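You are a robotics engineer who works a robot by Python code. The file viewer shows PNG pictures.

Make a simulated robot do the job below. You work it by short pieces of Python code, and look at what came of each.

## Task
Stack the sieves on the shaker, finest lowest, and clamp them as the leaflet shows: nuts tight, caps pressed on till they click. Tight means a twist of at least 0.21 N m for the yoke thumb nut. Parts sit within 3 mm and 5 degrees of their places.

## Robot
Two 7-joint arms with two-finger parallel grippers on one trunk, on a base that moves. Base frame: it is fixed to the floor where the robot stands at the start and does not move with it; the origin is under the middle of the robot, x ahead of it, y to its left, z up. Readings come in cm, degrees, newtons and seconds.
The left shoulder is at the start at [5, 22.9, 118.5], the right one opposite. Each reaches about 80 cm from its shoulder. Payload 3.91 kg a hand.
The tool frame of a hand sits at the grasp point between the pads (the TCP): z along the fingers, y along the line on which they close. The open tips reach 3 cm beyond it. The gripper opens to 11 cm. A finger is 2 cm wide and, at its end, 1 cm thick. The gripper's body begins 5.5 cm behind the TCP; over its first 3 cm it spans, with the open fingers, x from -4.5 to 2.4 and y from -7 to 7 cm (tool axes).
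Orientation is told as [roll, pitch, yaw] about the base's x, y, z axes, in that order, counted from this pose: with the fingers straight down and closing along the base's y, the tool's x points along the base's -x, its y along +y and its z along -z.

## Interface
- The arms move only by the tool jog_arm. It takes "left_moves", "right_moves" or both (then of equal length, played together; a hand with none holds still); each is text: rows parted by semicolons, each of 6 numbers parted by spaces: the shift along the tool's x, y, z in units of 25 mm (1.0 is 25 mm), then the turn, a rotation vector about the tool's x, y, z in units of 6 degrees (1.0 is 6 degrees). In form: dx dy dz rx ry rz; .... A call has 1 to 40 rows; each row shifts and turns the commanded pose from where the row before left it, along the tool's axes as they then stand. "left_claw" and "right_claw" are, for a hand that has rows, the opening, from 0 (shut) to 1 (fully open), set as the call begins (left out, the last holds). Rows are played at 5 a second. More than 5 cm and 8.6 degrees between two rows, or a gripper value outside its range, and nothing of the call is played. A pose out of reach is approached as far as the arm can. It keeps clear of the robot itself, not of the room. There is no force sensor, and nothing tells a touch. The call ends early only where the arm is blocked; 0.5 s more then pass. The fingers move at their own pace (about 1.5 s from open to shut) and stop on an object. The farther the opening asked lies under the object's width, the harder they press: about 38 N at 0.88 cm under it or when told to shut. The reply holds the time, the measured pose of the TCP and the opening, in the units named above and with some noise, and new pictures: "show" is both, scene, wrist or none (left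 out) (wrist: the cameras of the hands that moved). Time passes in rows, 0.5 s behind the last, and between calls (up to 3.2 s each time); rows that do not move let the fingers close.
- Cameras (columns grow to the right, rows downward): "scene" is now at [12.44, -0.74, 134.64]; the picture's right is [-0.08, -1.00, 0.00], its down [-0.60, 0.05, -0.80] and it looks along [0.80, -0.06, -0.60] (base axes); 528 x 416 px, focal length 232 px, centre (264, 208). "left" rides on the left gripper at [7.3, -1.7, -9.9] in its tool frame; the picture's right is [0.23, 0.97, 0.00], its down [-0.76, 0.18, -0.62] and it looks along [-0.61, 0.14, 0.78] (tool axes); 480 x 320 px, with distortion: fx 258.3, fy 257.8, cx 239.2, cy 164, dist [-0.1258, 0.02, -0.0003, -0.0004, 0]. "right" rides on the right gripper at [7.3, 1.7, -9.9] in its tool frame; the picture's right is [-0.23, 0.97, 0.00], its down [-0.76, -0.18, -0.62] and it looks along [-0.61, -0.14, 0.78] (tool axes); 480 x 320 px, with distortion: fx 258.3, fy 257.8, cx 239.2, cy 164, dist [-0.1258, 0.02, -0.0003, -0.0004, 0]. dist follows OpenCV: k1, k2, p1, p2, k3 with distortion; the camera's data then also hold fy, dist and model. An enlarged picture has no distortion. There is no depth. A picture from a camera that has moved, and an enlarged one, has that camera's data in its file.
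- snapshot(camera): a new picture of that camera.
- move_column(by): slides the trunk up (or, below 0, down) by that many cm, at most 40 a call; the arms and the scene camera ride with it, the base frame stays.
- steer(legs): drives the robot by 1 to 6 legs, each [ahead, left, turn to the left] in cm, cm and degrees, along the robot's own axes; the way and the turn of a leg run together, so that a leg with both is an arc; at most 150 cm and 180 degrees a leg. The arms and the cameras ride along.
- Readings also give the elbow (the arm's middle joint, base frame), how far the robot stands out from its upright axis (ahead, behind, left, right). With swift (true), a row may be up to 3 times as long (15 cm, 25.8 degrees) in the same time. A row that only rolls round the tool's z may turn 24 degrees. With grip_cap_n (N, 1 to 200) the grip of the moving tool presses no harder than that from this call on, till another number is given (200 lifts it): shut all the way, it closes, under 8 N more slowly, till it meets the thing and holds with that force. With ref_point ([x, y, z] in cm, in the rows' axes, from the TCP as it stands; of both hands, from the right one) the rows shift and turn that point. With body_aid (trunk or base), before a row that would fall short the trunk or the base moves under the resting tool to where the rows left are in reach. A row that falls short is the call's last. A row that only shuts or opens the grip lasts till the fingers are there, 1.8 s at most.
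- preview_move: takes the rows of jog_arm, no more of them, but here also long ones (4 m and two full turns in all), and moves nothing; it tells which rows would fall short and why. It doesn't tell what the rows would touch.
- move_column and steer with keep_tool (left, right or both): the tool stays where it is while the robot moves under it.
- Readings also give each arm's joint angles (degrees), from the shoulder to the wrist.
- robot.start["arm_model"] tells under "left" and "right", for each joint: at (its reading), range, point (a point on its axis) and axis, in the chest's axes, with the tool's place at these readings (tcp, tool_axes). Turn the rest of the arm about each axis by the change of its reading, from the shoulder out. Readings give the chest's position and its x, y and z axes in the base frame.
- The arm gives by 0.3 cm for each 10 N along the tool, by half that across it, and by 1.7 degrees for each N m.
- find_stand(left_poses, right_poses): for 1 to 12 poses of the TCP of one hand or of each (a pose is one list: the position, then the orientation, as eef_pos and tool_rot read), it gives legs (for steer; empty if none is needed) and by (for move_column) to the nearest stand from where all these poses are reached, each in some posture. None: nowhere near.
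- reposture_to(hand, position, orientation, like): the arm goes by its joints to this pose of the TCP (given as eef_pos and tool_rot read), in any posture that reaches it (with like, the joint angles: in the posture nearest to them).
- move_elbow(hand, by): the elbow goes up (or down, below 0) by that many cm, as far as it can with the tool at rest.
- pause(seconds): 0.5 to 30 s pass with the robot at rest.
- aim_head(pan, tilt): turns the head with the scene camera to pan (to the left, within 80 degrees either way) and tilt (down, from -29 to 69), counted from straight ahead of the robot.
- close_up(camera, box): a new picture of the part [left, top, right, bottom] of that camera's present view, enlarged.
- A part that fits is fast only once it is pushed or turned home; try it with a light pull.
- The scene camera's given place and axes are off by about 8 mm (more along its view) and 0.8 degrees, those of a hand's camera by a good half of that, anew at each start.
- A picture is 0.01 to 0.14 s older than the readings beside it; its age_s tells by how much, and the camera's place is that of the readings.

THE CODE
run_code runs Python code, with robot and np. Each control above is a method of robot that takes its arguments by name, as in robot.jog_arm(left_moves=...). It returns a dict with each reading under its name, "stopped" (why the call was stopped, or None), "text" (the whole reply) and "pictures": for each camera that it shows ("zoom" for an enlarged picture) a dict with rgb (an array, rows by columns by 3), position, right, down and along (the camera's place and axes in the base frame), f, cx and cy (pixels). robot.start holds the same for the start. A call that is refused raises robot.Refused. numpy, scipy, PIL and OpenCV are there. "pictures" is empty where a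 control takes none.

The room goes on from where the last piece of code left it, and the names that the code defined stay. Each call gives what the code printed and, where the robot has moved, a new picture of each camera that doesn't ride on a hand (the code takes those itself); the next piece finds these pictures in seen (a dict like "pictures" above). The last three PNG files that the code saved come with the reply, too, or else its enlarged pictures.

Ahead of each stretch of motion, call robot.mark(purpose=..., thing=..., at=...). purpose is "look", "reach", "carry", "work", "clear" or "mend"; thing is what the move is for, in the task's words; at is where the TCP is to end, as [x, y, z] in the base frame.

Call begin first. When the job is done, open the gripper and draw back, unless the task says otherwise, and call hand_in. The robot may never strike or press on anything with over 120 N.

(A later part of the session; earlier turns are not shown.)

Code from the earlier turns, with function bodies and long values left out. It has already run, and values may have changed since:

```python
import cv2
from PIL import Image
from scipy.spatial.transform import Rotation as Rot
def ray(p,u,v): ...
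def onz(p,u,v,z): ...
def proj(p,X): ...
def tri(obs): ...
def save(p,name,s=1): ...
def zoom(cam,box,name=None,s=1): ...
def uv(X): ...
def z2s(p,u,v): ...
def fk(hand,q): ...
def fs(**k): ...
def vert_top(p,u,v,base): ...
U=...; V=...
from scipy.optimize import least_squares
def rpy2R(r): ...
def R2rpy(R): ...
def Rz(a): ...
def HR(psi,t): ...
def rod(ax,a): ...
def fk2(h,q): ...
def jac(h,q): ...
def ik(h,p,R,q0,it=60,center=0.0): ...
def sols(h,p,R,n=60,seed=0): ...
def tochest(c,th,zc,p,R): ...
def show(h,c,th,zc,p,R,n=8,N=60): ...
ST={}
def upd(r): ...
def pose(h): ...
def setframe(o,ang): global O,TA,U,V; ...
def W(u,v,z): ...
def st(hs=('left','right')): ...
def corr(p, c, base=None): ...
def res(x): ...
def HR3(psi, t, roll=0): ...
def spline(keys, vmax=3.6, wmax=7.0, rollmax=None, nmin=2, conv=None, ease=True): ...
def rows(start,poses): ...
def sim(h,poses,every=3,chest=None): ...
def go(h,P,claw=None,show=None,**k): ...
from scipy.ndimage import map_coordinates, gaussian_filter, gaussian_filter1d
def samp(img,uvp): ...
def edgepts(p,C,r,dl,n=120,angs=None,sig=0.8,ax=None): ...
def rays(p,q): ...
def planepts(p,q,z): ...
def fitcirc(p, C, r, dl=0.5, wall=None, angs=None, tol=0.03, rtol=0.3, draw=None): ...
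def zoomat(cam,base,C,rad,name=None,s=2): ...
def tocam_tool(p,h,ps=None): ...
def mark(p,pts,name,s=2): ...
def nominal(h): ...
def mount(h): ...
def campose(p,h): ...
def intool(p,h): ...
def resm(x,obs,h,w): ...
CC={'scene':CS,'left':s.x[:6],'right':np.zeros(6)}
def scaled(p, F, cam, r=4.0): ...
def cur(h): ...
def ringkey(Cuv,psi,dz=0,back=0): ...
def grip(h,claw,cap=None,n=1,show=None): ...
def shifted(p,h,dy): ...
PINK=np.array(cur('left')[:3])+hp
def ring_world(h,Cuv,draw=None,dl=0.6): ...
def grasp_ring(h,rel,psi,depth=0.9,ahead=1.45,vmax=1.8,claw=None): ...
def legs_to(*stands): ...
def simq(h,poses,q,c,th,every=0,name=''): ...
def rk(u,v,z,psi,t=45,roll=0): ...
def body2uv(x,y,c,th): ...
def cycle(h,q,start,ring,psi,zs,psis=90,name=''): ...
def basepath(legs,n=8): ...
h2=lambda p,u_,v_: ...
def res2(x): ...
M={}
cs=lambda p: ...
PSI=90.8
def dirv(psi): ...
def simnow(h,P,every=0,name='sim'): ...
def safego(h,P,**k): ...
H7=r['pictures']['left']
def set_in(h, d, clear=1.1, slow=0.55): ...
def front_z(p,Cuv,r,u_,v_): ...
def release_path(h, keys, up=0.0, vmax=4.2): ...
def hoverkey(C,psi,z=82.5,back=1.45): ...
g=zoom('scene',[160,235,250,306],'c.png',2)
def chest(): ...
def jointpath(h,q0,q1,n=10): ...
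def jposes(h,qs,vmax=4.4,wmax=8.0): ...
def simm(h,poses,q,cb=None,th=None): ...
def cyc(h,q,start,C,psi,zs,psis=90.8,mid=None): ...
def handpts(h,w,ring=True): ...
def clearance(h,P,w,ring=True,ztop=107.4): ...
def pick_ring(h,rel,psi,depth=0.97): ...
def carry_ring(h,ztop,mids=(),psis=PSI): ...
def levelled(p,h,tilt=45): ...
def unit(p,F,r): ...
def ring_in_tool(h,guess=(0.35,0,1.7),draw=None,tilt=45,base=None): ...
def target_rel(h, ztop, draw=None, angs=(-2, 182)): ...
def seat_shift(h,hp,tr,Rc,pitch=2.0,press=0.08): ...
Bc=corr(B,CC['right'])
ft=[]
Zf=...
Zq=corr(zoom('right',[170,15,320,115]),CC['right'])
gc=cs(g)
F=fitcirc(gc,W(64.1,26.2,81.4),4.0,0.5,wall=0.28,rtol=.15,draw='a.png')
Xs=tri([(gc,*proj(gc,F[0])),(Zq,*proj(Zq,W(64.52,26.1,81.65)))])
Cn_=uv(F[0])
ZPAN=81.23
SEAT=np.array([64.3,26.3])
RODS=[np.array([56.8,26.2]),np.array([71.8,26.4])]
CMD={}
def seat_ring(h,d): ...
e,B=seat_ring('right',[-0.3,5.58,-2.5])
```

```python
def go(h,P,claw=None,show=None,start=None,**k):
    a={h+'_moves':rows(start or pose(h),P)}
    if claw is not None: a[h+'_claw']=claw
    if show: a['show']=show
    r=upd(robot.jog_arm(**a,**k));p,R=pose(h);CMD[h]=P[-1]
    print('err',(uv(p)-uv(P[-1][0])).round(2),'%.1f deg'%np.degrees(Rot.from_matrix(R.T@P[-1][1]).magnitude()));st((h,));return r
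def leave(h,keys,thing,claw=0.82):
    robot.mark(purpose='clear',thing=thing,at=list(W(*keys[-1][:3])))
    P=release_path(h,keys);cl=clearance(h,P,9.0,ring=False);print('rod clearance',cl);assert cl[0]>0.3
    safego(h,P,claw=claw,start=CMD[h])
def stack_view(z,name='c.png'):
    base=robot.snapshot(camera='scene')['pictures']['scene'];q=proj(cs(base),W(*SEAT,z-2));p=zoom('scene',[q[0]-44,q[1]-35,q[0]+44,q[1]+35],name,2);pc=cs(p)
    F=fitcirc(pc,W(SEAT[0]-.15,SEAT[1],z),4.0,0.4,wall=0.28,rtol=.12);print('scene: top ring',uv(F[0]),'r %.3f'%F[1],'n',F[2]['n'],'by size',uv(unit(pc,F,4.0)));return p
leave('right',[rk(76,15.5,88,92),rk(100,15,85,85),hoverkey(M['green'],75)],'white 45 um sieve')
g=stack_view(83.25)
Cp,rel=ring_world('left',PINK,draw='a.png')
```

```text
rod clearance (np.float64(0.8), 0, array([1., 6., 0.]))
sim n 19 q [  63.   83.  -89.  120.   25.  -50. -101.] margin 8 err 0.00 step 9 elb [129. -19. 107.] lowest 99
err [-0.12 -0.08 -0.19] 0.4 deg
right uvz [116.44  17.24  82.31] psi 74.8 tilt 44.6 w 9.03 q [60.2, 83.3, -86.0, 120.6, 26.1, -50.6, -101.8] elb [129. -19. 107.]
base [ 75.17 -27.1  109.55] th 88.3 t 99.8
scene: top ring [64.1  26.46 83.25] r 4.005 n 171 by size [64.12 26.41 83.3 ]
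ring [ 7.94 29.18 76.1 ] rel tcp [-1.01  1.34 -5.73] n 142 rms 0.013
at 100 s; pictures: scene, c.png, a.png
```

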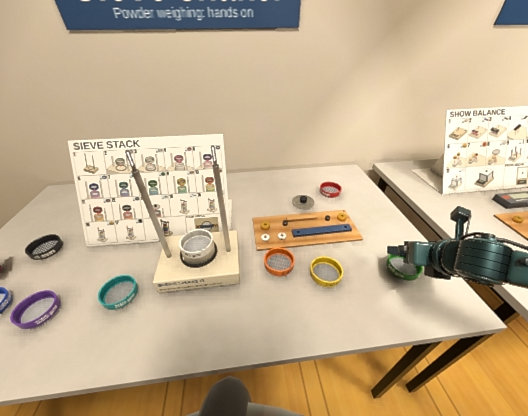

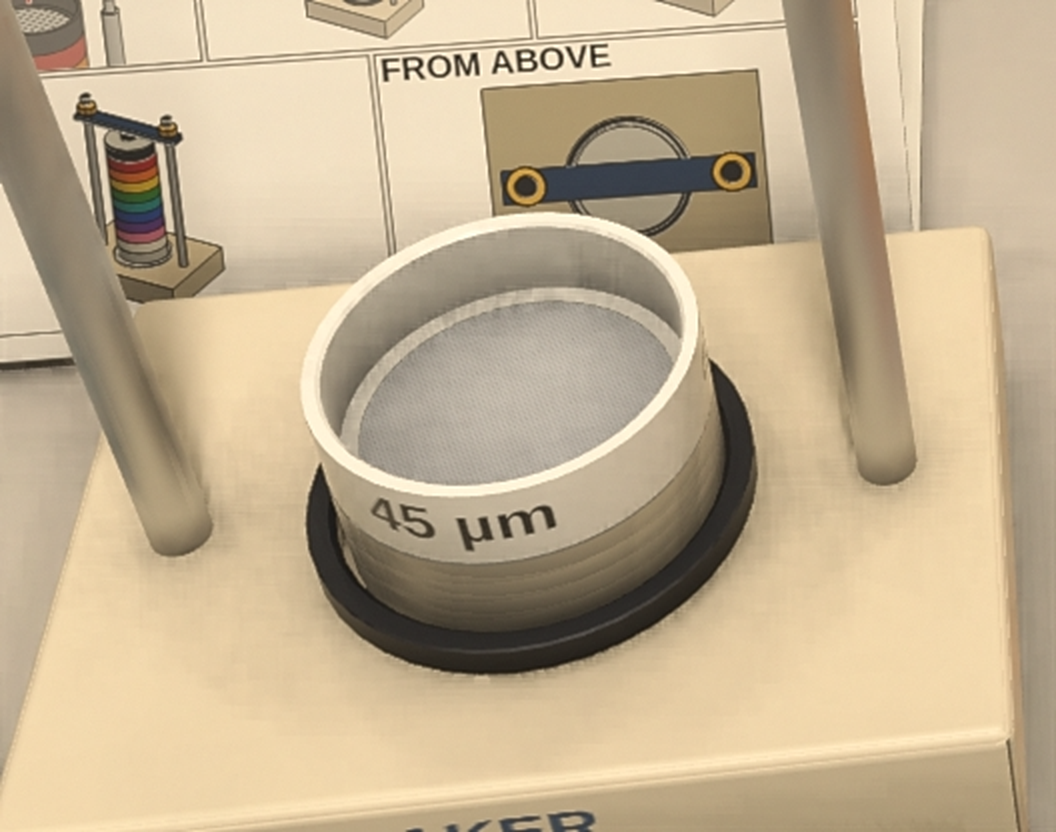

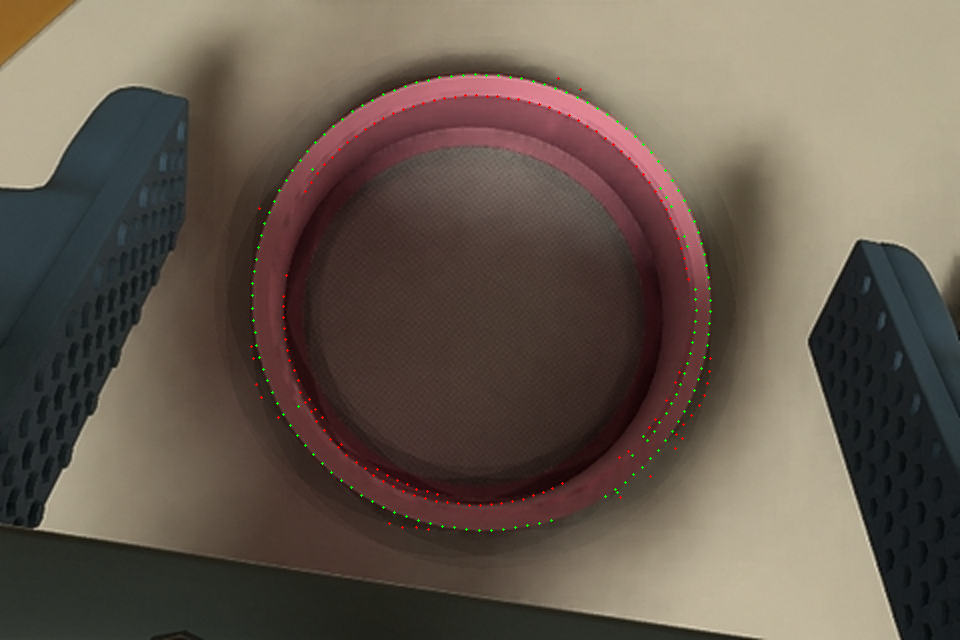

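```python
ZTOP=83.27
def pick_ring(h,rel,psi,depth=0.97):
    grasp_ring(h,rel,psi,depth=depth,claw=0.89 if ST[h+'_width']<9.3 else None)
    hp=ring_in_tool(h);assert abs(hp[1])<0.55 and -1.2<hp[2]<-0.75 and 0.9<hp[0]<2.0,hp
    grip(h,0.62);assert 7.6<ST[h+'_width']<8.0
def measure(h,ztop):
    hp=ring_in_tool(h,draw='a.png');tr,Rc=target_rel(h,ztop,draw='b.png');return hp,seat_shift(h,hp,tr,Rc),tr[2]+cur(h)[2]
robot.mark(purpose='reach',thing='pink 63 um sieve',at=list(W(8.8,28,77.2)))
pick_ring('left',rel,125)
robot.mark(purpose='carry',thing='pink 63 um sieve onto the stack',at=list(W(64.3,24.9,ZTOP+3)))
carry_ring('left',ZTOP,mids=[rk(16,24,84,120),rk(38,17,88,102)])
hp,d,zt_=measure('left',ZTOP)
```

```text
err [-0.08 -0.1   0.01] 0.1 deg
left uvz [ 8.88 27.93 77.31] psi 125.0 tilt 44.9 w 9.4 q [61.4, 68.7, -86.4, 55.6, 58.9, -27.1, -130.8] elb [ 25.  -9. 103.]
base [ 75.18 -27.11 109.55] th 88.3 t 101.7
held: ahead/left/up [ 1.41  0.06 -1.09] n 125 rms 0.009
width 7.88 t 102.5
rod clearance (np.float64(3.2), 15, array([ 2.6, -1.2,  4.7]))
sim n 18 q [ 69.  40. -85. 127.  27. -91. -93.] margin 7 err 0.01 step 13 elb [ 35.   3. 101.] lowest 101
err [0.12 0.05 0.03] 0.5 deg
left uvz [64.51 19.33 88.3 ] psi 90.7 tilt 45.1 w 7.87 q [68.6, 39.7, -84.2, 126.6, 27.0, -90.8, -93.3] elb [ 35.   2. 100.]
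base [ 75.13 -27.18 109.69] th 88.3 t 106.5
held: ahead/left/up [ 1.41 -0.   -1.14] n 129 rms 0.012
target at given z [64.43 26.6  83.27] r 4.003 by size [64.43 26.59 83.28] n 108 rms 0.011 tcp [64.56 19.33 88.34]
shift [-0.11  5.85 -2.  ]
at 107 s; pictures: scene, a.png, b.png
```

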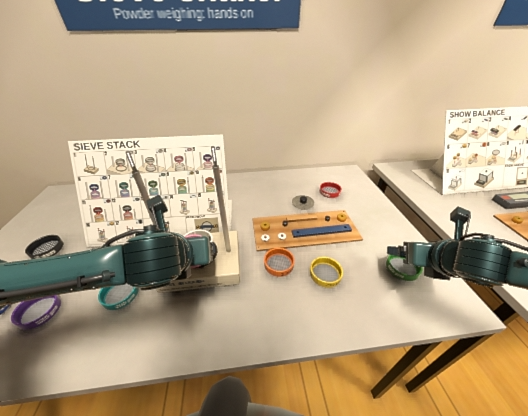

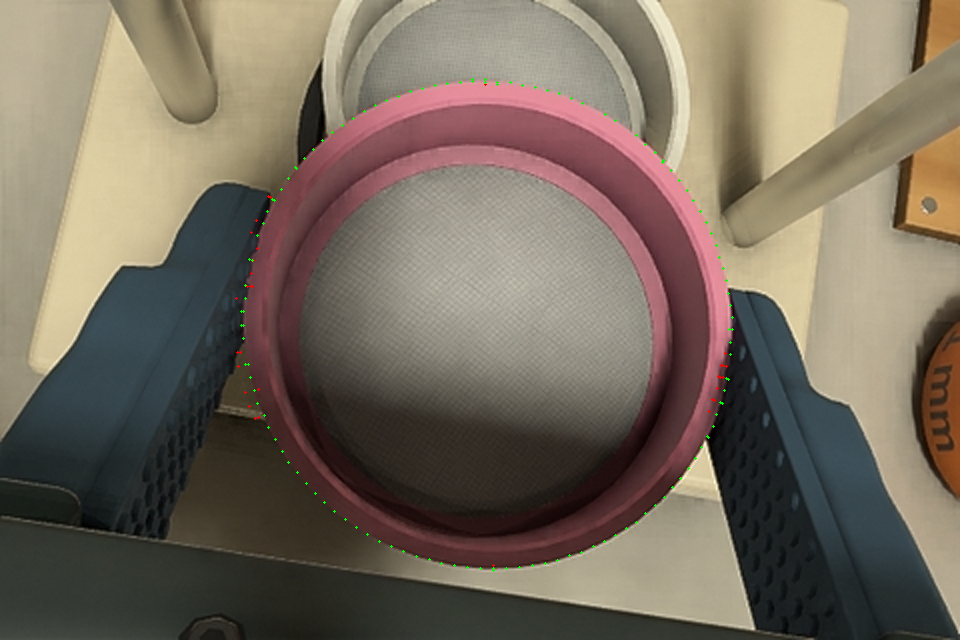

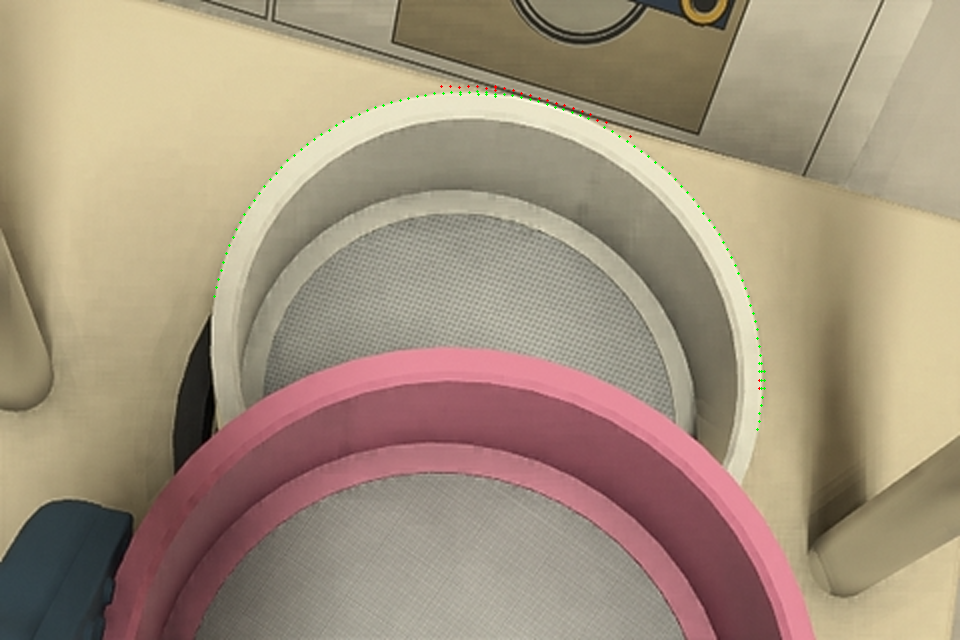

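```python
MID=np.array([64.3,26.3]);RDIR=dirv(0.75)[:2];HS=7.5;RR=0.6
def line_edges(p,X,N,dl,sig=0.7):
    img=gaussian_filter(np.sqrt(p['rgb'].astype(float))*16,(sig,sig,0));Hh,Ww=img.shape[:2];rr=np.linspace(-dl,dl,41)
    q=proj(p,X[:,None,:]+N[None,None,:]*rr[None,:,None]);front=(X-p['position'])@p['along']>2
    ok=front&((q[...,0]>2)&(q[...,0]<Ww-3)&(q[...,1]>2)&(q[...,1]<Hh-3)).all(1);g=np.linalg.norm(np.gradient(samp(img,q),axis=1),axis=2);out=[]
    for i in np.where(ok)[0]:
        gi=g[i]
        for j in range(1,40):
            if gi[j]>=gi[j-1] and gi[j]>gi[j+1] and gi[j]>0.5*gi.max() and gi[j]>0.5:
                o=0.5*(gi[j-1]-gi[j+1])/(gi[j-1]-2*gi[j]+gi[j+1]);out.append(proj(p,X[i]+N*(rr[j]+o*(rr[1]-rr[0]))))
    return np.array(out).reshape(-1,2)
def moved(p,x,piv):
    Q=Rot.from_rotvec(np.radians(x[2:5])).as_matrix();q=dict(p);q['position']=piv+Q@(p['position']-piv)+U*x[0]+V*x[1]
    for k in('right','down','along'): q[k]=Q@p[k]
    return q
def rodfit(p,zc,zr=(80,103),draw=None):
    piv=W(*MID,zc);x=np.r_[np.zeros(5),RR];ax=[W(*(MID+s_*HS*RDIR),0) for s_ in(-1,1)]
    for dl,fs_ in((0.45,0.05),(0.15,0.015)):
        pm=moved(p,x,piv);E=[]
        for a_ in ax:
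            t=a_[:2]-pm['position'][:2];dist=np.linalg.norm(t);t/=dist;N=np.array([-t[1],t[0],0]);zz=np.linspace(*zr,70)
            for sg in(-1,1): E.append((a_,sg,line_edges(pm,a_+sg*x[5]/np.sqrt(1-(x[5]/dist)**2)*N+zz[:,None]*[0,0,1.],N,dl)))
        def f(x):
            pm=moved(p,x,piv);out=[]
            for a_,sg,q in E:
                if len(q): d=rays(pm,q)[:,:2];d/=np.linalg.norm(d,axis=1)[:,None];w=(pm['position']-a_)[:2];out.append((d[:,0]*w[1]-d[:,1]*w[0]-sg*x[5])/fs_)
            return np.concatenate(out)
        pri=lambda x:np.r_[x[:2]/.4,x[2:5]/.3,(x[5]-RR)/.03]
        def full(x): r_=f(x);return np.r_[np.sign(r_)*np.sqrt(np.log1p(r_**2))*0.5,pri(x)]
        x=least_squares(full,x,diff_step=None,x_scale=[.1,.1,.2,.2,.2,.02]).x
    r_=f(x);print('rodfit du,dv %.2f %.2f rot'%(x[0],x[1]),x[2:5],'r %.3f'%x[5],'inl',[len(e[2]) for e in E],int((abs(r_)<2).sum()))
    if draw:
        im=cv2.resize(p['rgb'],None,fx=2,fy=2,interpolation=cv2.INTER_CUBIC)
        for (a_,b_),k in zip(np.vstack([e[2] for e in E]),abs(r_)<2): cv2.circle(im,(int(2*a_+1),int(2*b_+1)),1,(0,255,0) if k else (255,0,0),-1)
        Image.fromarray(im).save(draw)
    return x,piv
def off_axis(h,Cuv,draw=None):
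    B=corr(robot.snapshot(camera=h)['pictures'][h],CC[h]);x,piv=rodfit(B,Cuv[2],draw=draw)
    X=W(*Cuv);X=piv+Rot.from_rotvec(np.radians(x[2:5])).apply(X-piv)+U*x[0]+V*x[1];o=uv(X)[:2]-MID;print('off the rods axis',o);return o
o=off_axis('left',[64.43,26.59,83.28],draw='a.png')
x,piv=rodfit(corr(H7,CC['left']),79);print('seat',np.array([64.24,26.41])+x[:2]-MID)
x,piv=rodfit(Bc,81.2);print('pan',np.array([64.46,26.33])+x[:2]-MID)
```

```text
rodfit du,dv -0.02 -0.20 rot [-0.34  0.14 -0.02] r 0.641 inl [23, 27, 57, 46] 108
off the rods axis [0.11 0.09]
rodfit du,dv 0.08 -0.06 rot [-0.28 -0.03 -0.08] r 0.645 inl [14, 18, 34, 37] 87
seat [0.02 0.05]
rodfit du,dv -0.07 -0.05 rot [-0.33 -0.14  0.06] r 0.637 inl [36, 42, 23, 23] 109
pan [ 0.09 -0.02]
at 107 s; pictures: a.png
```

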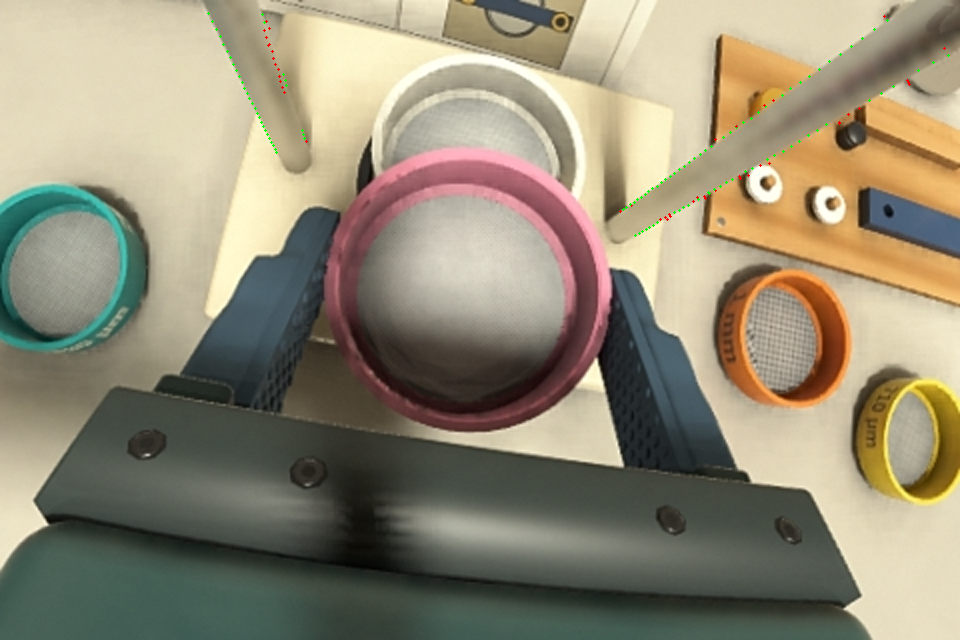

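```python
RR=0.64
def bias(o,lim=0.07):
    b_=-(np.array(o)-[0.02,0.04])*0.7;n=np.linalg.norm(b_);return np.r_[b_*min(1,lim/max(n,1e-9)),0]
def seat_ring(h,d):
    P=set_in(h,d);cl=clearance(h,P,9.0);print('rod clearance',cl);assert cl[0]>0.3
    r=safego(h,P,show='wrist');p,R=pose(h);b_=r['pictures'][h];e=uv(p)-uv(P[-1][0]);zc=uv(campose(b_,h)[0])[2]
    hp2=ring_in_tool(h,base=b_);zr=(zc+uv(p)[2])/2+hp2[2];print('rim now at %.2f'%zr);return e,zr,hp2
e,zr,hp2=seat_ring('left',d+bias(o))
assert abs(zr-(ZTOP+2))<0.22 and np.linalg.norm(hp2-hp)<0.1
leave('left',[rk(50,15.5,89,96),hoverkey(M['purple'],110)],'pink 63 um sieve')
ZTOP+=2;g=stack_view(ZTOP)
Cp,rel=ring_world('left',M['purple'],draw='a.png')
```

```text
rod clearance (np.float64(0.9), 4, array([1., 6., 0.]))
sim n 9 q [ 68.  38. -84. 114.  27. -81. -98.] margin 19 err 0.01 step 4 elb [ 36.   3. 100.] lowest 100
err [-0.12  0.08 -0.02] 0.0 deg
left uvz [64.22 25.23 86.28] psi 90.7 tilt 45.1 w 7.87 q [68.5, 37.9, -83.9, 113.7, 27.2, -80.8, -98.7] elb [ 35.   3. 100.]
base [ 75.13 -27.19 109.7 ] th 88.3 t 108.7
held: ahead/left/up [ 1.4  -0.   -1.14] n 123 rms 0.012
rim now at 85.20
rod clearance (np.float64(0.9), 1, array([ 1., -6.,  0.]))
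sim n 15 q [ 58.  93. -88. 120.  24. -46. -96.] margin 4 err 0.00 step 9 elb [ 21. -20. 110.] lowest 100
err [-0.31  0.22  0.13] 0.6 deg
left uvz [29.04 16.09 82.63] psi 110.1 tilt 45.4 w 9.07 q [55.4, 93.2, -85.4, 119.9, 23.2, -44.9, -96.0] elb [ 21. -21. 110.]
base [ 75.19 -27.18 109.78] th 88.3 t 112.1
scene: top ring [64.16 26.48 85.27] r 4.001 n 171 by size [64.16 26.47 85.28]
ring [28.87 17.36 76.32] rel tcp [-0.14  1.42 -6.32] n 136 rms 0.011
at 112 s; pictures: scene, c.png, a.png
```

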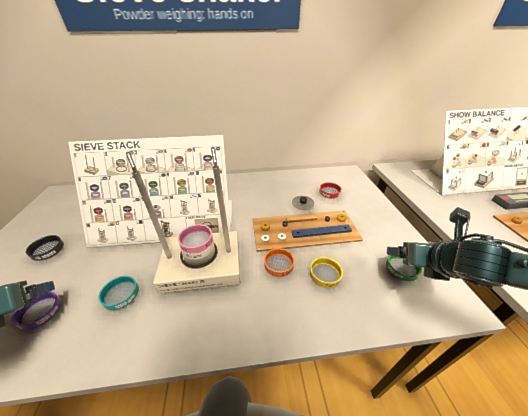

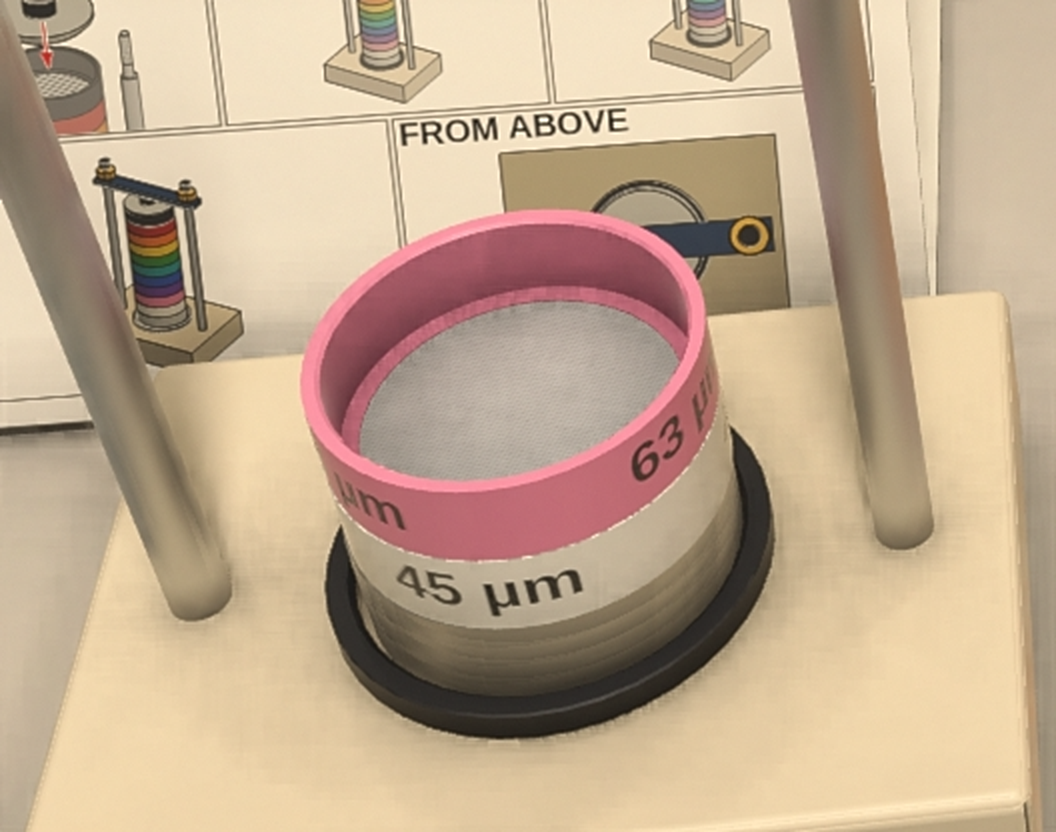

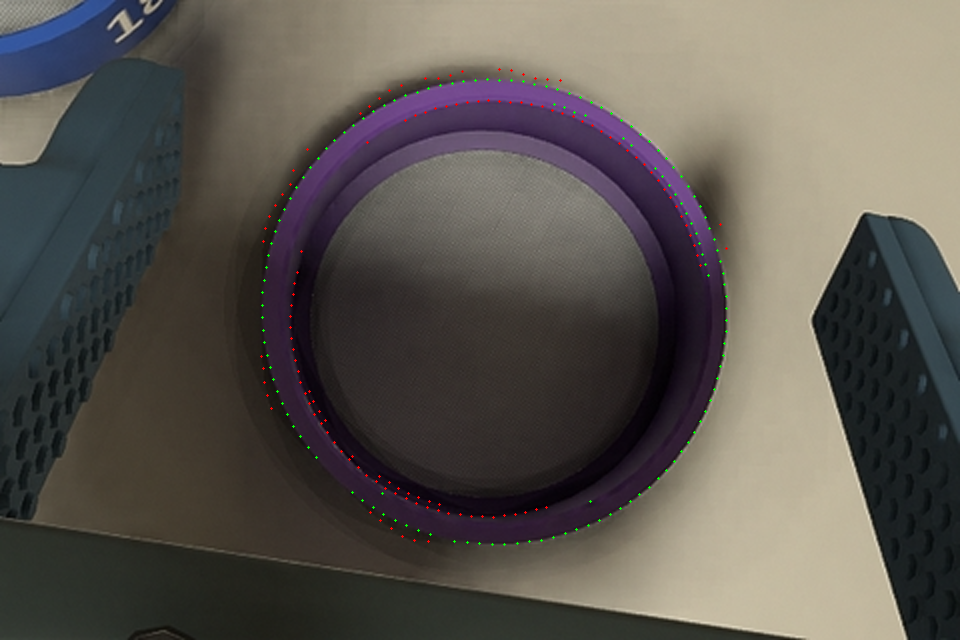

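```python
def do_ring(h,name,rel,psi,mids,psis=PSI,depth=0.95):
    global ZTOP
    k=cur(h);robot.mark(purpose='reach',thing=name,at=list(W(*(np.array(k[:3])+rel-1.45*dirv(psi)+[0,0,depth]))))
    pick_ring(h,rel,psi,depth)
    robot.mark(purpose='carry',thing=name+' onto the stack',at=list(W(64.3,24.9,ZTOP+3)))
    carry_ring(h,ZTOP,mids=mids,psis=psis)
    return finish_ring(h)
def finish_ring(h):
    global ZTOP
    hp=ring_in_tool(h,draw='a.png');tr,Rc=target_rel(h,ZTOP,draw='b.png');d=seat_shift(h,hp,tr,Rc)
    B=robot.snapshot(camera=h)['pictures'][h];C=uv(campose(B,h)[0])+tr;o=off_axis(h,C)
    assert abs(C[2]-ZTOP)<0.25 and np.linalg.norm(o)<0.35 and abs(hp[1])<0.15,(C,o)
    e,zr,hp2=seat_ring(h,d+bias(o))
    assert abs(zr-(ZTOP+2))<0.25 and np.linalg.norm(hp2-hp)<0.1
    ZTOP+=2
do_ring('left','purple 125 um sieve',rel,110,[rk(36,16,86,104)])
leave('left',[rk(48,15.5,90,98),hoverkey(M['blue'],118)],'purple 125 um sieve')
g=stack_view(ZTOP)
Cp,rel=ring_world('left',M['blue'])
```

```text
err [ 0.22  0.02 -0.04] 0.4 deg
left uvz [29.61 16.18 77.22] psi 109.8 tilt 44.7 w 9.78 q [50.9, 87.3, -88.5, 114.5, 13.7, -43.2, -87.2] elb [ 22. -18. 108.]
base [ 75.18 -27.18 109.78] th 88.3 t 113.7
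held: ahead/left/up [ 1.39  0.28 -1.09] n 136 rms 0.012
width 7.87 t 114.5
rod clearance (np.float64(3.1), 10, array([ 2.6, -1.2,  4.7]))
sim n 13 q [ 67.  40. -79. 128.  29. -94. -97.] margin 5 err 0.00 step 9 elb [ 35.   2. 100.] lowest 100
err [-0.06 -0.06 -0.02] 0.4 deg
left uvz [64.34 19.22 90.25] psi 91.1 tilt 45.1 w 7.87 q [71.5, 40.1, -83.5, 127.8, 30.3, -92.3, -93.5] elb [ 35.   3. 102.]
base [ 75.18 -27.08 109.71] th 88.3 t 117.6
held: ahead/left/up [ 1.42 -0.01 -1.09] n 132 rms 0.013
target at given z [64.51 26.59 85.27] r 4.019 by size [64.5  26.55 85.35] n 75 rms 0.010 tcp [64.23 19.23 90.45]
shift [ 0.28  5.89 -2.09]
rodfit du,dv -0.03 -0.15 rot [-0.45  0.26  0.07] r 0.636 inl [35, 36, 58, 51] 136
off the rods axis [0.17 0.09]
rod clearance (np.float64(0.7), 4, array([1., 6., 0.]))
sim n 9 q [ 71.  37. -84. 115.  30. -83. -98.] margin 17 err 0.02 step 4 elb [ 36.   4. 102.] lowest 102
err [0.08 0.09 0.18] 0.0 deg
left uvz [64.64 25.18 88.34] psi 91.1 tilt 45.1 w 7.87 q [71.2, 37.4, -83.6, 114.6, 29.8, -83.2, -98.7] elb [ 36.   3. 102.]
base [ 75.2  -27.06 109.71] th 88.3 t 119.9
held: ahead/left/up [ 1.41 -0.01 -1.08] n 132 rms 0.015
rim now at 87.33
rod clearance (np.float64(0.6), 0, array([1., 6., 0.]))
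sim n 18 q [  60.   93.  -87.  100.   38.  -35. -108.] margin 4 err 0.00 step 9 elb [ 21. -20. 110.] lowest 102
err [0.05 0.21 0.42] 0.3 deg
left uvz [17.54 18.5  82.92] psi 117.7 tilt 44.8 w 9.03 q [54.8, 92.9, -81.2, 99.8, 39.3, -35.1, -109.5] elb [ 21. -20. 110.]
base [ 75.2  -27.06 109.71] th 88.3 t 124.2
scene: top ring [64.27 26.55 87.27] r 3.998 n 188 by size [64.26 26.57 87.25]
ring [16.95 19.57 76.3 ] rel tcp [-0.54  1.14 -6.63] n 156 rms 0.018
at 124 s; pictures: scene, a.png, b.png, c.png
```

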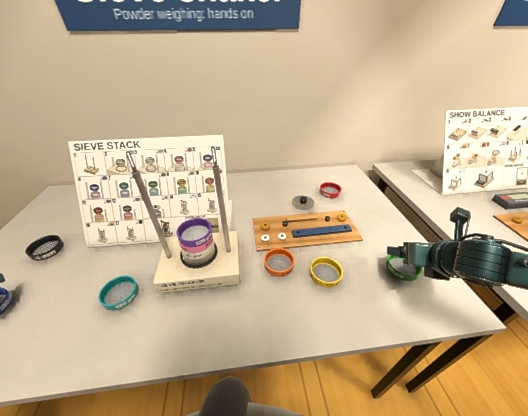

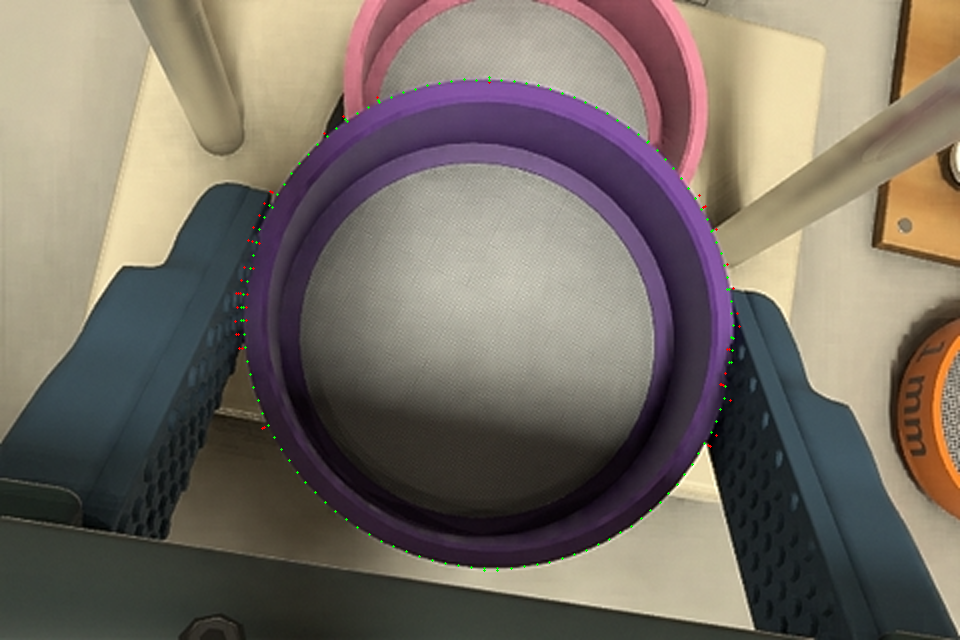

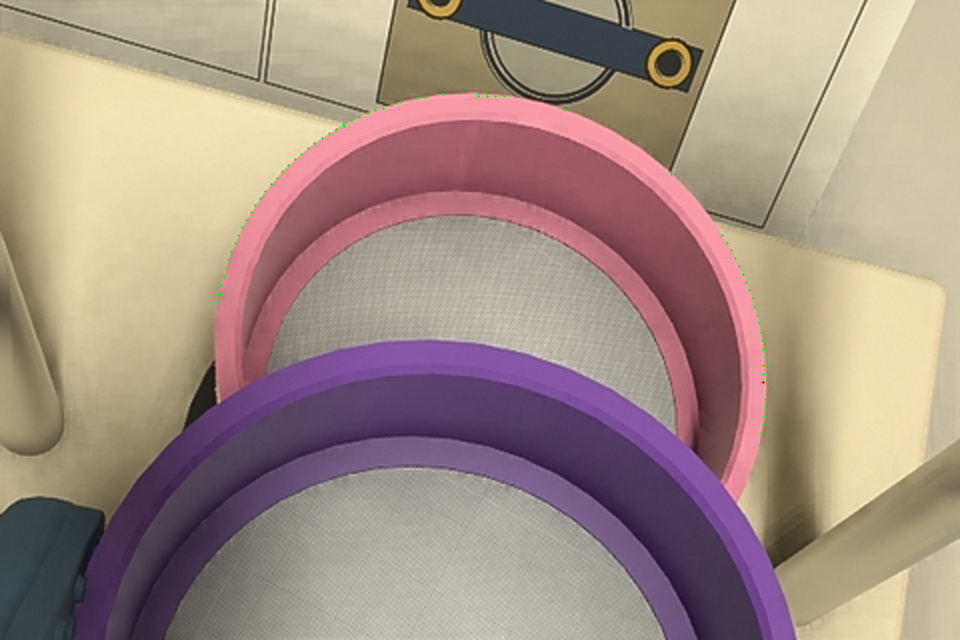

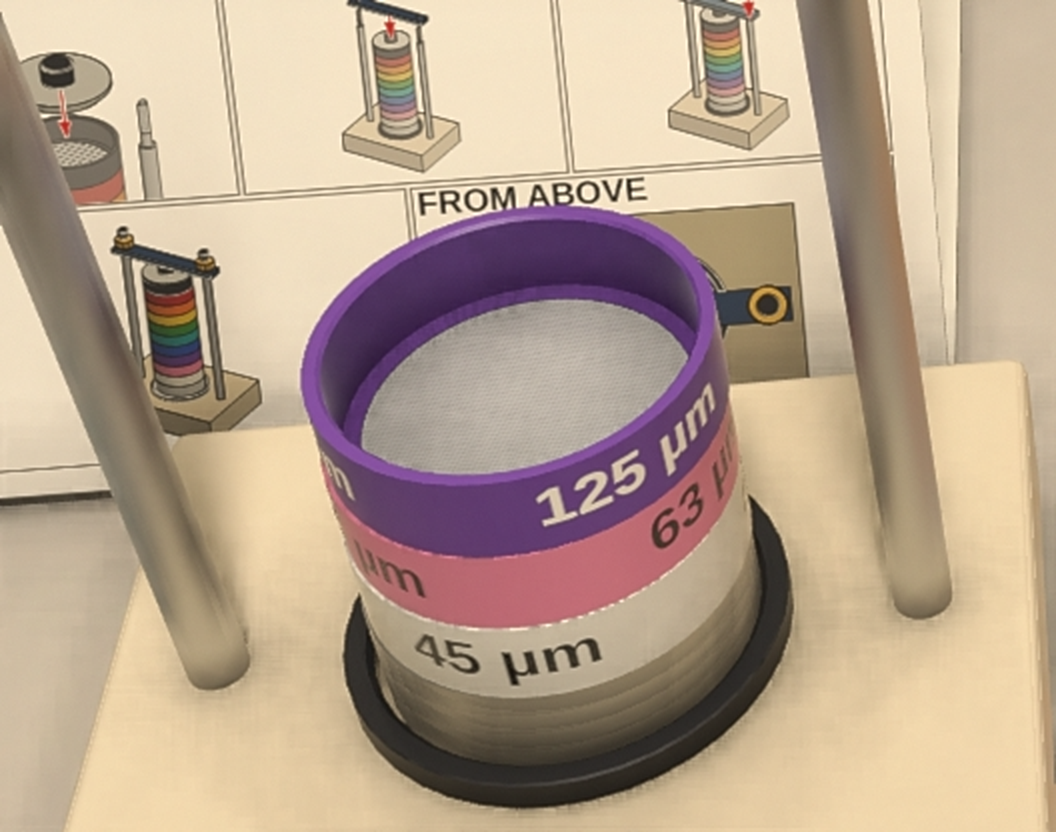

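```python
def bias(o,lim=0.13):
    b_=-(np.array(o)-[0.02,0.04]);n=np.linalg.norm(b_);return np.r_[b_*min(1,lim/max(n,1e-9)),0]
def held_off(h,hp,draw=None):
    B=robot.snapshot(camera=h)['pictures'][h];P_,R=campose(B,h);X=P_+R@HR3(0,45).T@(U*hp[0]+V*hp[1]+[0,0,hp[2]]);return off_axis(h,uv(X),draw=draw)
do_ring('left','blue 180 um sieve',rel,118,[rk(30,17,87,108)])
o=held_off('left',ring_in_tool('left'),draw='c.png')
```

```text
err [-0.08  0.18 -0.17] 0.3 deg
left uvz [17.6  18.54 77.07] psi 118.3 tilt 45.1 w 9.78 q [49.7, 87.6, -84.9, 94.4, 25.7, -30.7, -95.9] elb [ 21. -18. 108.]
base [ 75.2  -27.05 109.71] th 88.3 t 125.7
held: ahead/left/up [ 1.45 -0.07 -0.89] n 130 rms 0.010
width 7.88 t 126.5
rod clearance (np.float64(3.2), 13, array([ 2.6, -1.2,  4.7]))
sim n 16 q [ 68.  39. -76. 129.  31. -96. -99.] margin 5 err 0.00 step 9 elb [ 35.   3. 101.] lowest 101
err [-0.15 -0.2   0.02] 0.4 deg
left uvz [64.24 19.08 92.29] psi 90.7 tilt 45.3 w 7.88 q [68.6, 39.3, -76.1, 129.0, 31.4, -96.3, -98.2] elb [ 35.   3. 100.]
base [ 75.11 -27.15 109.49] th 88.3 t 130.2
held: ahead/left/up [ 1.43 -0.01 -0.83] n 134 rms 0.012
target at given z [64.68 26.56 87.27] r 3.979 by size [64.69 26.61 87.18] n 116 rms 0.013 tcp [64.42 19.06 92.18]
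shift [ 0.28  6.12 -2.26]
rodfit du,dv -0.11 -0.11 rot [-0.42  0.25  0.09] r 0.636 inl [38, 39, 75, 60] 146
off the rods axis [0.29 0.2 ]
rod clearance (np.float64(0.9), 8, array([1., 6., 0.]))
sim n 9 q [  68.   37.  -77.  116.   30.  -86. -104.] margin 16 err 0.01 step 4 elb [ 36.   3. 100.] lowest 100
err [ 0.19 -0.09  0.27] 0.7 deg
left uvz [64.6  25.03 90.3 ] psi 90.1 tilt 45.5 w 7.88 q [68.3, 37.2, -76.5, 116.0, 30.3, -86.5, -103.4] elb [ 36.   3. 100.]
base [ 75.12 -27.19 109.5 ] th 88.3 t 132.2
held: ahead/left/up [ 1.43 -0.01 -0.82] n 133 rms 0.012
rim now at 89.45
held: ahead/left/up [ 1.43 -0.01 -0.82] n 134 rms 0.012
rodfit du,dv 0.03 -0.07 rot [-0.34  0.22  0.02] r 0.642 inl [44, 43, 54, 63] 119
off the rods axis [0.29 0.09]
at 132 s; pictures: scene, a.png, b.png, c.png
```

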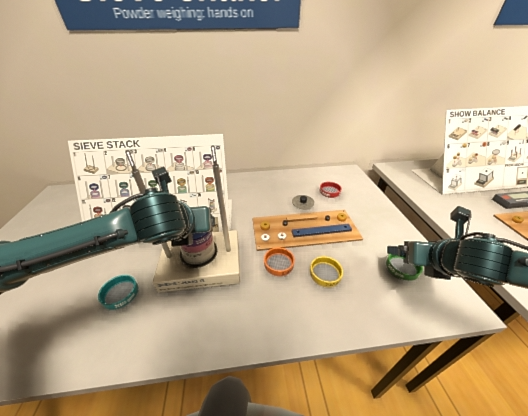

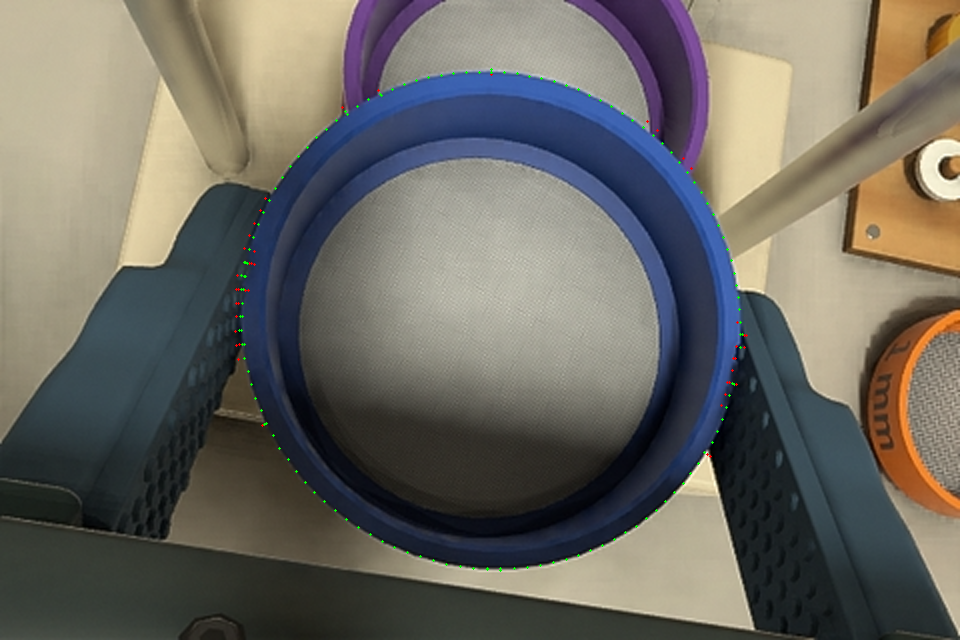

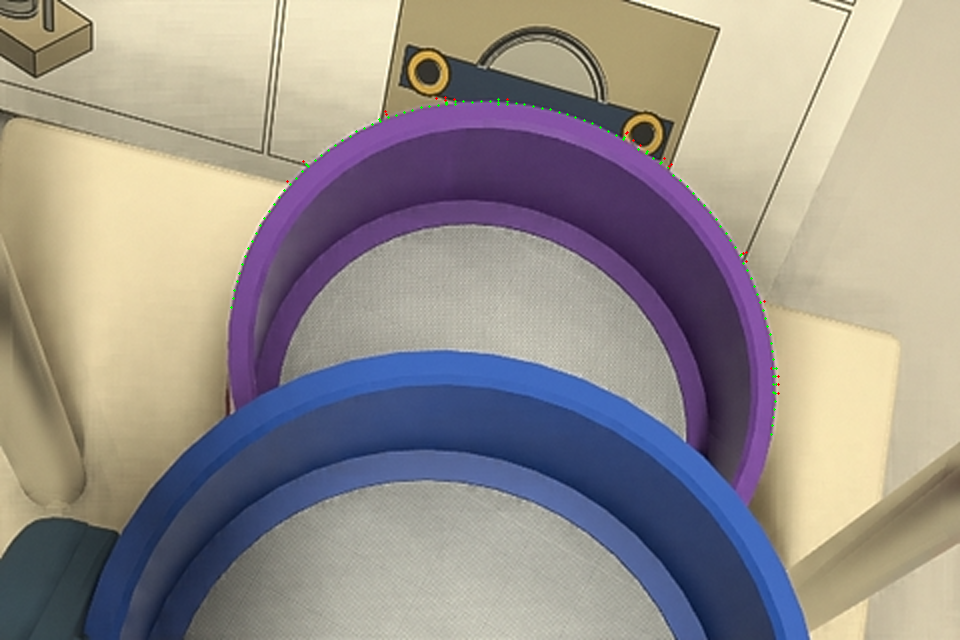

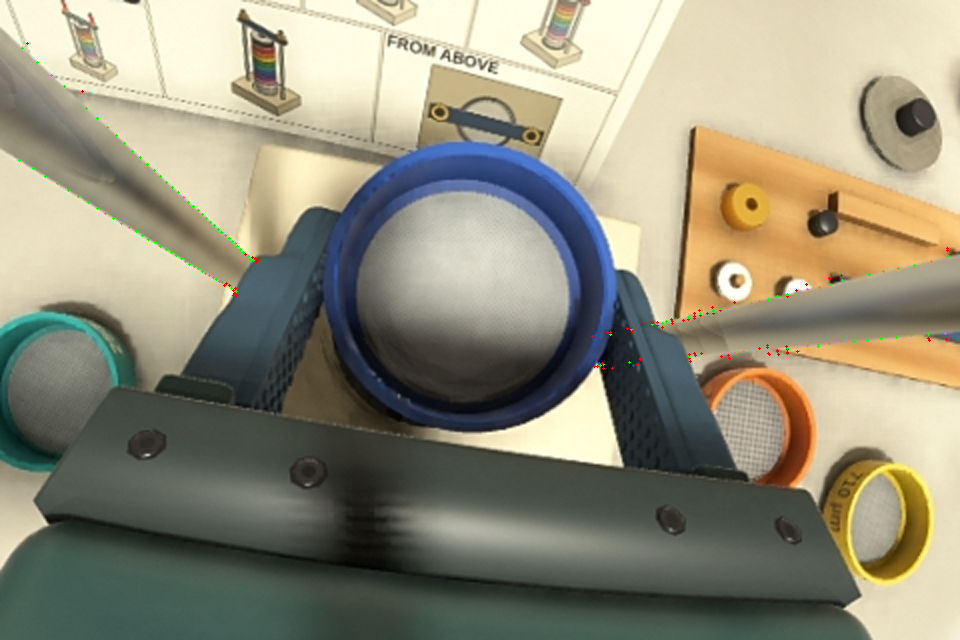

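```python
def nudge(h,ds,**k):
    p,R=CMD[h];P=[(p+U*d[0]+V*d[1]+[0,0,d[2]],R) for d in ds];return go(h,P,start=CMD[h],**k)
robot.mark(purpose='work',thing='blue 180 um sieve: centre it and the sieves under it',at=list(W(64.2,25,90.2)))
nudge('left',[(0,0,0.25),(-0.12,-0.06,0.25),(-0.25,-0.14,0.25)])
hp=ring_in_tool('left');o=held_off('left',hp,draw='c.png')
g=stack_view(ZTOP,'a.png')
```

```text
err [ 0.19 -0.1   0.14] 0.4 deg
left uvz [64.35 24.89 90.42] psi 90.3 tilt 45.2 w 7.88 q [68.4, 37.6, -76.4, 116.5, 30.7, -86.8, -103.5] elb [ 35.   3. 100.]
base [ 75.13 -27.17 109.49] th 88.3 t 133.2
held: ahead/left/up [ 1.43 -0.01 -0.83] n 131 rms 0.013
rodfit du,dv 0.05 -0.14 rot [-0.38  0.16  0.22] r 0.642 inl [50, 42, 60, 71] 128
off the rods axis [ 0.09 -0.13]
scene: top ring [64.25 26.18 89.27] r 4.006 n 106 by size [64.27 26.12 89.32]
at 133 s; pictures: scene, c.png, a.png
```

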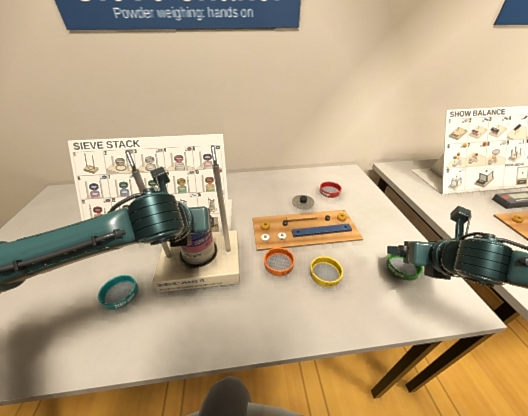

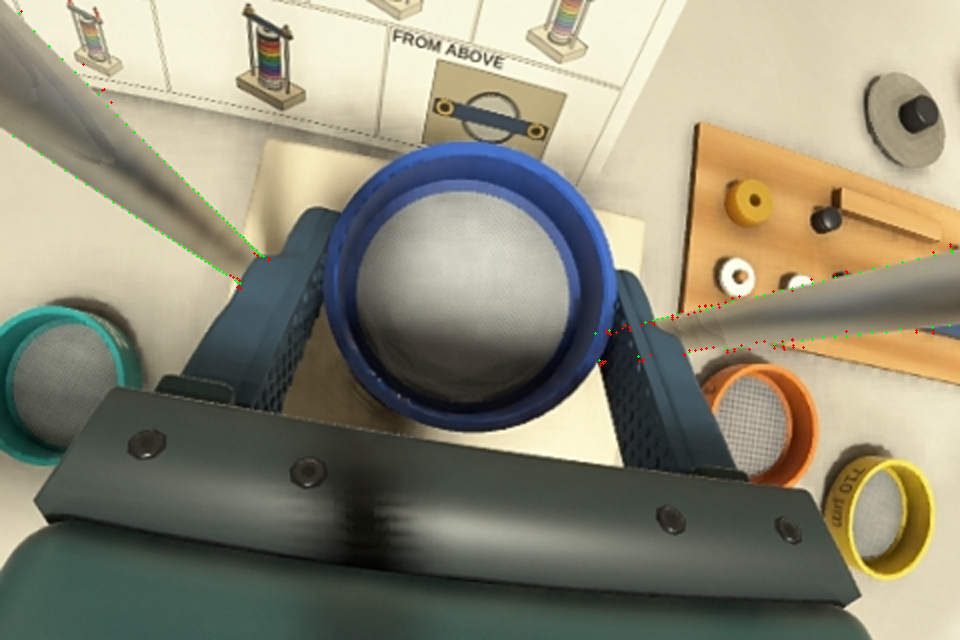

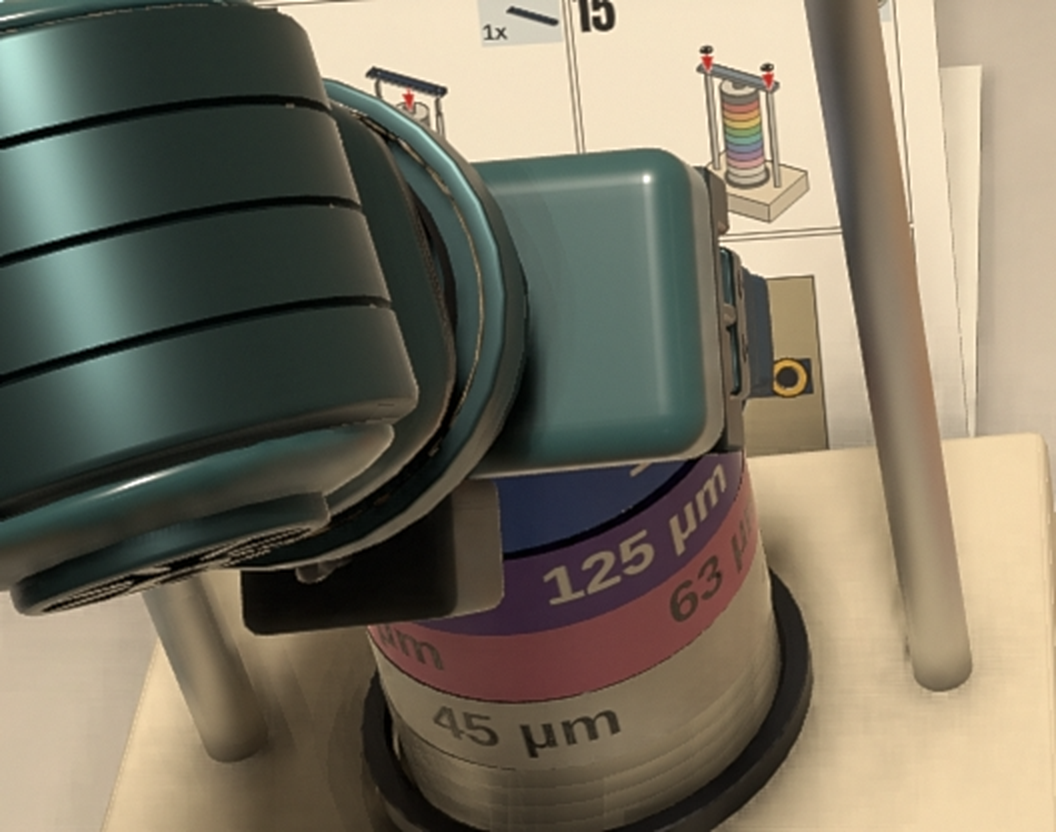

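```python
nudge('left',[(-0.1,0.12,-0.08),(-0.12,0.14,-0.2)])
o=held_off('left',hp)
leave('left',[rk(54,15.5,91,92),hoverkey(M['teal'],95)],'blue 180 um sieve')
g=stack_view(ZTOP)
def stack_report(n):
    base=robot.snapshot(camera='scene')['pictures']['scene'];q=proj(cs(base),np.array([W(*MID,78),W(*MID,ZPAN+2*n+2)]));c=q.mean(0);hh=max(40,abs(q[0,1]-q[1,1])/2+22)
    p=cs(zoom('scene',[c[0]-hh*1.27,c[1]-hh,c[0]+hh*1.27,c[1]+hh],'b.png',2));x,piv=rodfit(p,ZPAN+n,zr=(80,103));pm=moved(p,x,piv)
    t=W(*MID,0)[:2]-pm['position'][:2];dist=np.linalg.norm(t);t/=dist;N=np.array([-t[1],t[0],0]);az=np.degrees(np.arctan2(t[1],t[0]))-TA
    for i in range(n+1):
        z=ZPAN+2*i;lat=[]
        for sg in(-1,1):
            q=line_edges(pm,W(*MID,0)+sg*4.0/np.sqrt(1-16/dist**2)*N+np.linspace(z-1.5,z-.4,12)[:,None]*[0,0,1.],N,0.4)
            d=rays(pm,q)[:,:2];d/=np.linalg.norm(d,axis=1)[:,None];w=(pm['position']-W(*MID,0))[:2];lat.append(np.median(d[:,0]*w[1]-d[:,1]*w[0]))
        q=edgepts(pm,W(*MID,z),4.0,0.45,angs=az+180+np.linspace(-35,35,30));q=q[q[:,3]>0.5*np.median(q[:,3])];X=planepts(pm,q[:,1:3],z);rr=np.linalg.norm(X[:,:2]-W(*MID,0)[:2],axis=1)
        print('ring',i,'right %.2f width %.2f'%(-(lat[0]+lat[1])/2,lat[1]-lat[0]),'back %.2f'%(4-np.percentile(rr,75)))
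stack_report(4)
Cp,rel=ring_world('left',M['teal'])
```

```text
err [ 0.27 -0.1   0.18] 0.7 deg
left uvz [64.31 25.03 90.26] psi 89.9 tilt 45.2 w 7.88 q [68.2, 37.9, -76.4, 116.4, 30.7, -86.2, -103.6] elb [ 36.   3. 100.]
base [ 75.13 -27.2  109.49] th 88.3 t 133.8
rodfit du,dv 0.05 -0.19 rot [-0.43  0.22  0.1 ] r 0.642 inl [45, 41, 52, 58] 124
off the rods axis [-0.02 -0.04]
rod clearance (np.float64(1.0), 1, array([ 1., -6.,  0.]))
sim n 12 q [  52.   74.  -79.  129.   21.  -62. -100.] margin 3 err 0.00 step 9 elb [ 23. -12. 103.] lowest 100
err [ 0.3  -0.06 -0.14] 0.3 deg
left uvz [46.11 18.01 82.36] psi 95.0 tilt 44.8 w 9.04 q [51.6, 74.0, -78.3, 128.9, 20.3, -62.2, -99.8] elb [ 23. -12. 103.]
base [ 75.11 -27.14 109.49] th 88.3 t 136.6
scene: top ring [64.04 26.43 89.27] r 3.997 n 185 by size [64.03 26.46 89.24]
rodfit du,dv 0.24 0.03 rot [0.15 0.08 0.06] r 0.641 inl [71, 53, 62, 53] 196
ring 0 right 0.08 width 8.04 back 0.09
ring 1 right 0.05 width 7.58 back -0.18
ring 2 right 0.15 width 7.96 back 0.18
ring 3 right 0.07 width 7.98 back -0.26
ring 4 right 0.02 width 7.97 back -0.20
ring [45.55 19.88 76.15] rel tcp [-0.33  1.85 -6.09] n 176 rms 0.021
at 137 s; pictures: scene, c.png, b.png
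```

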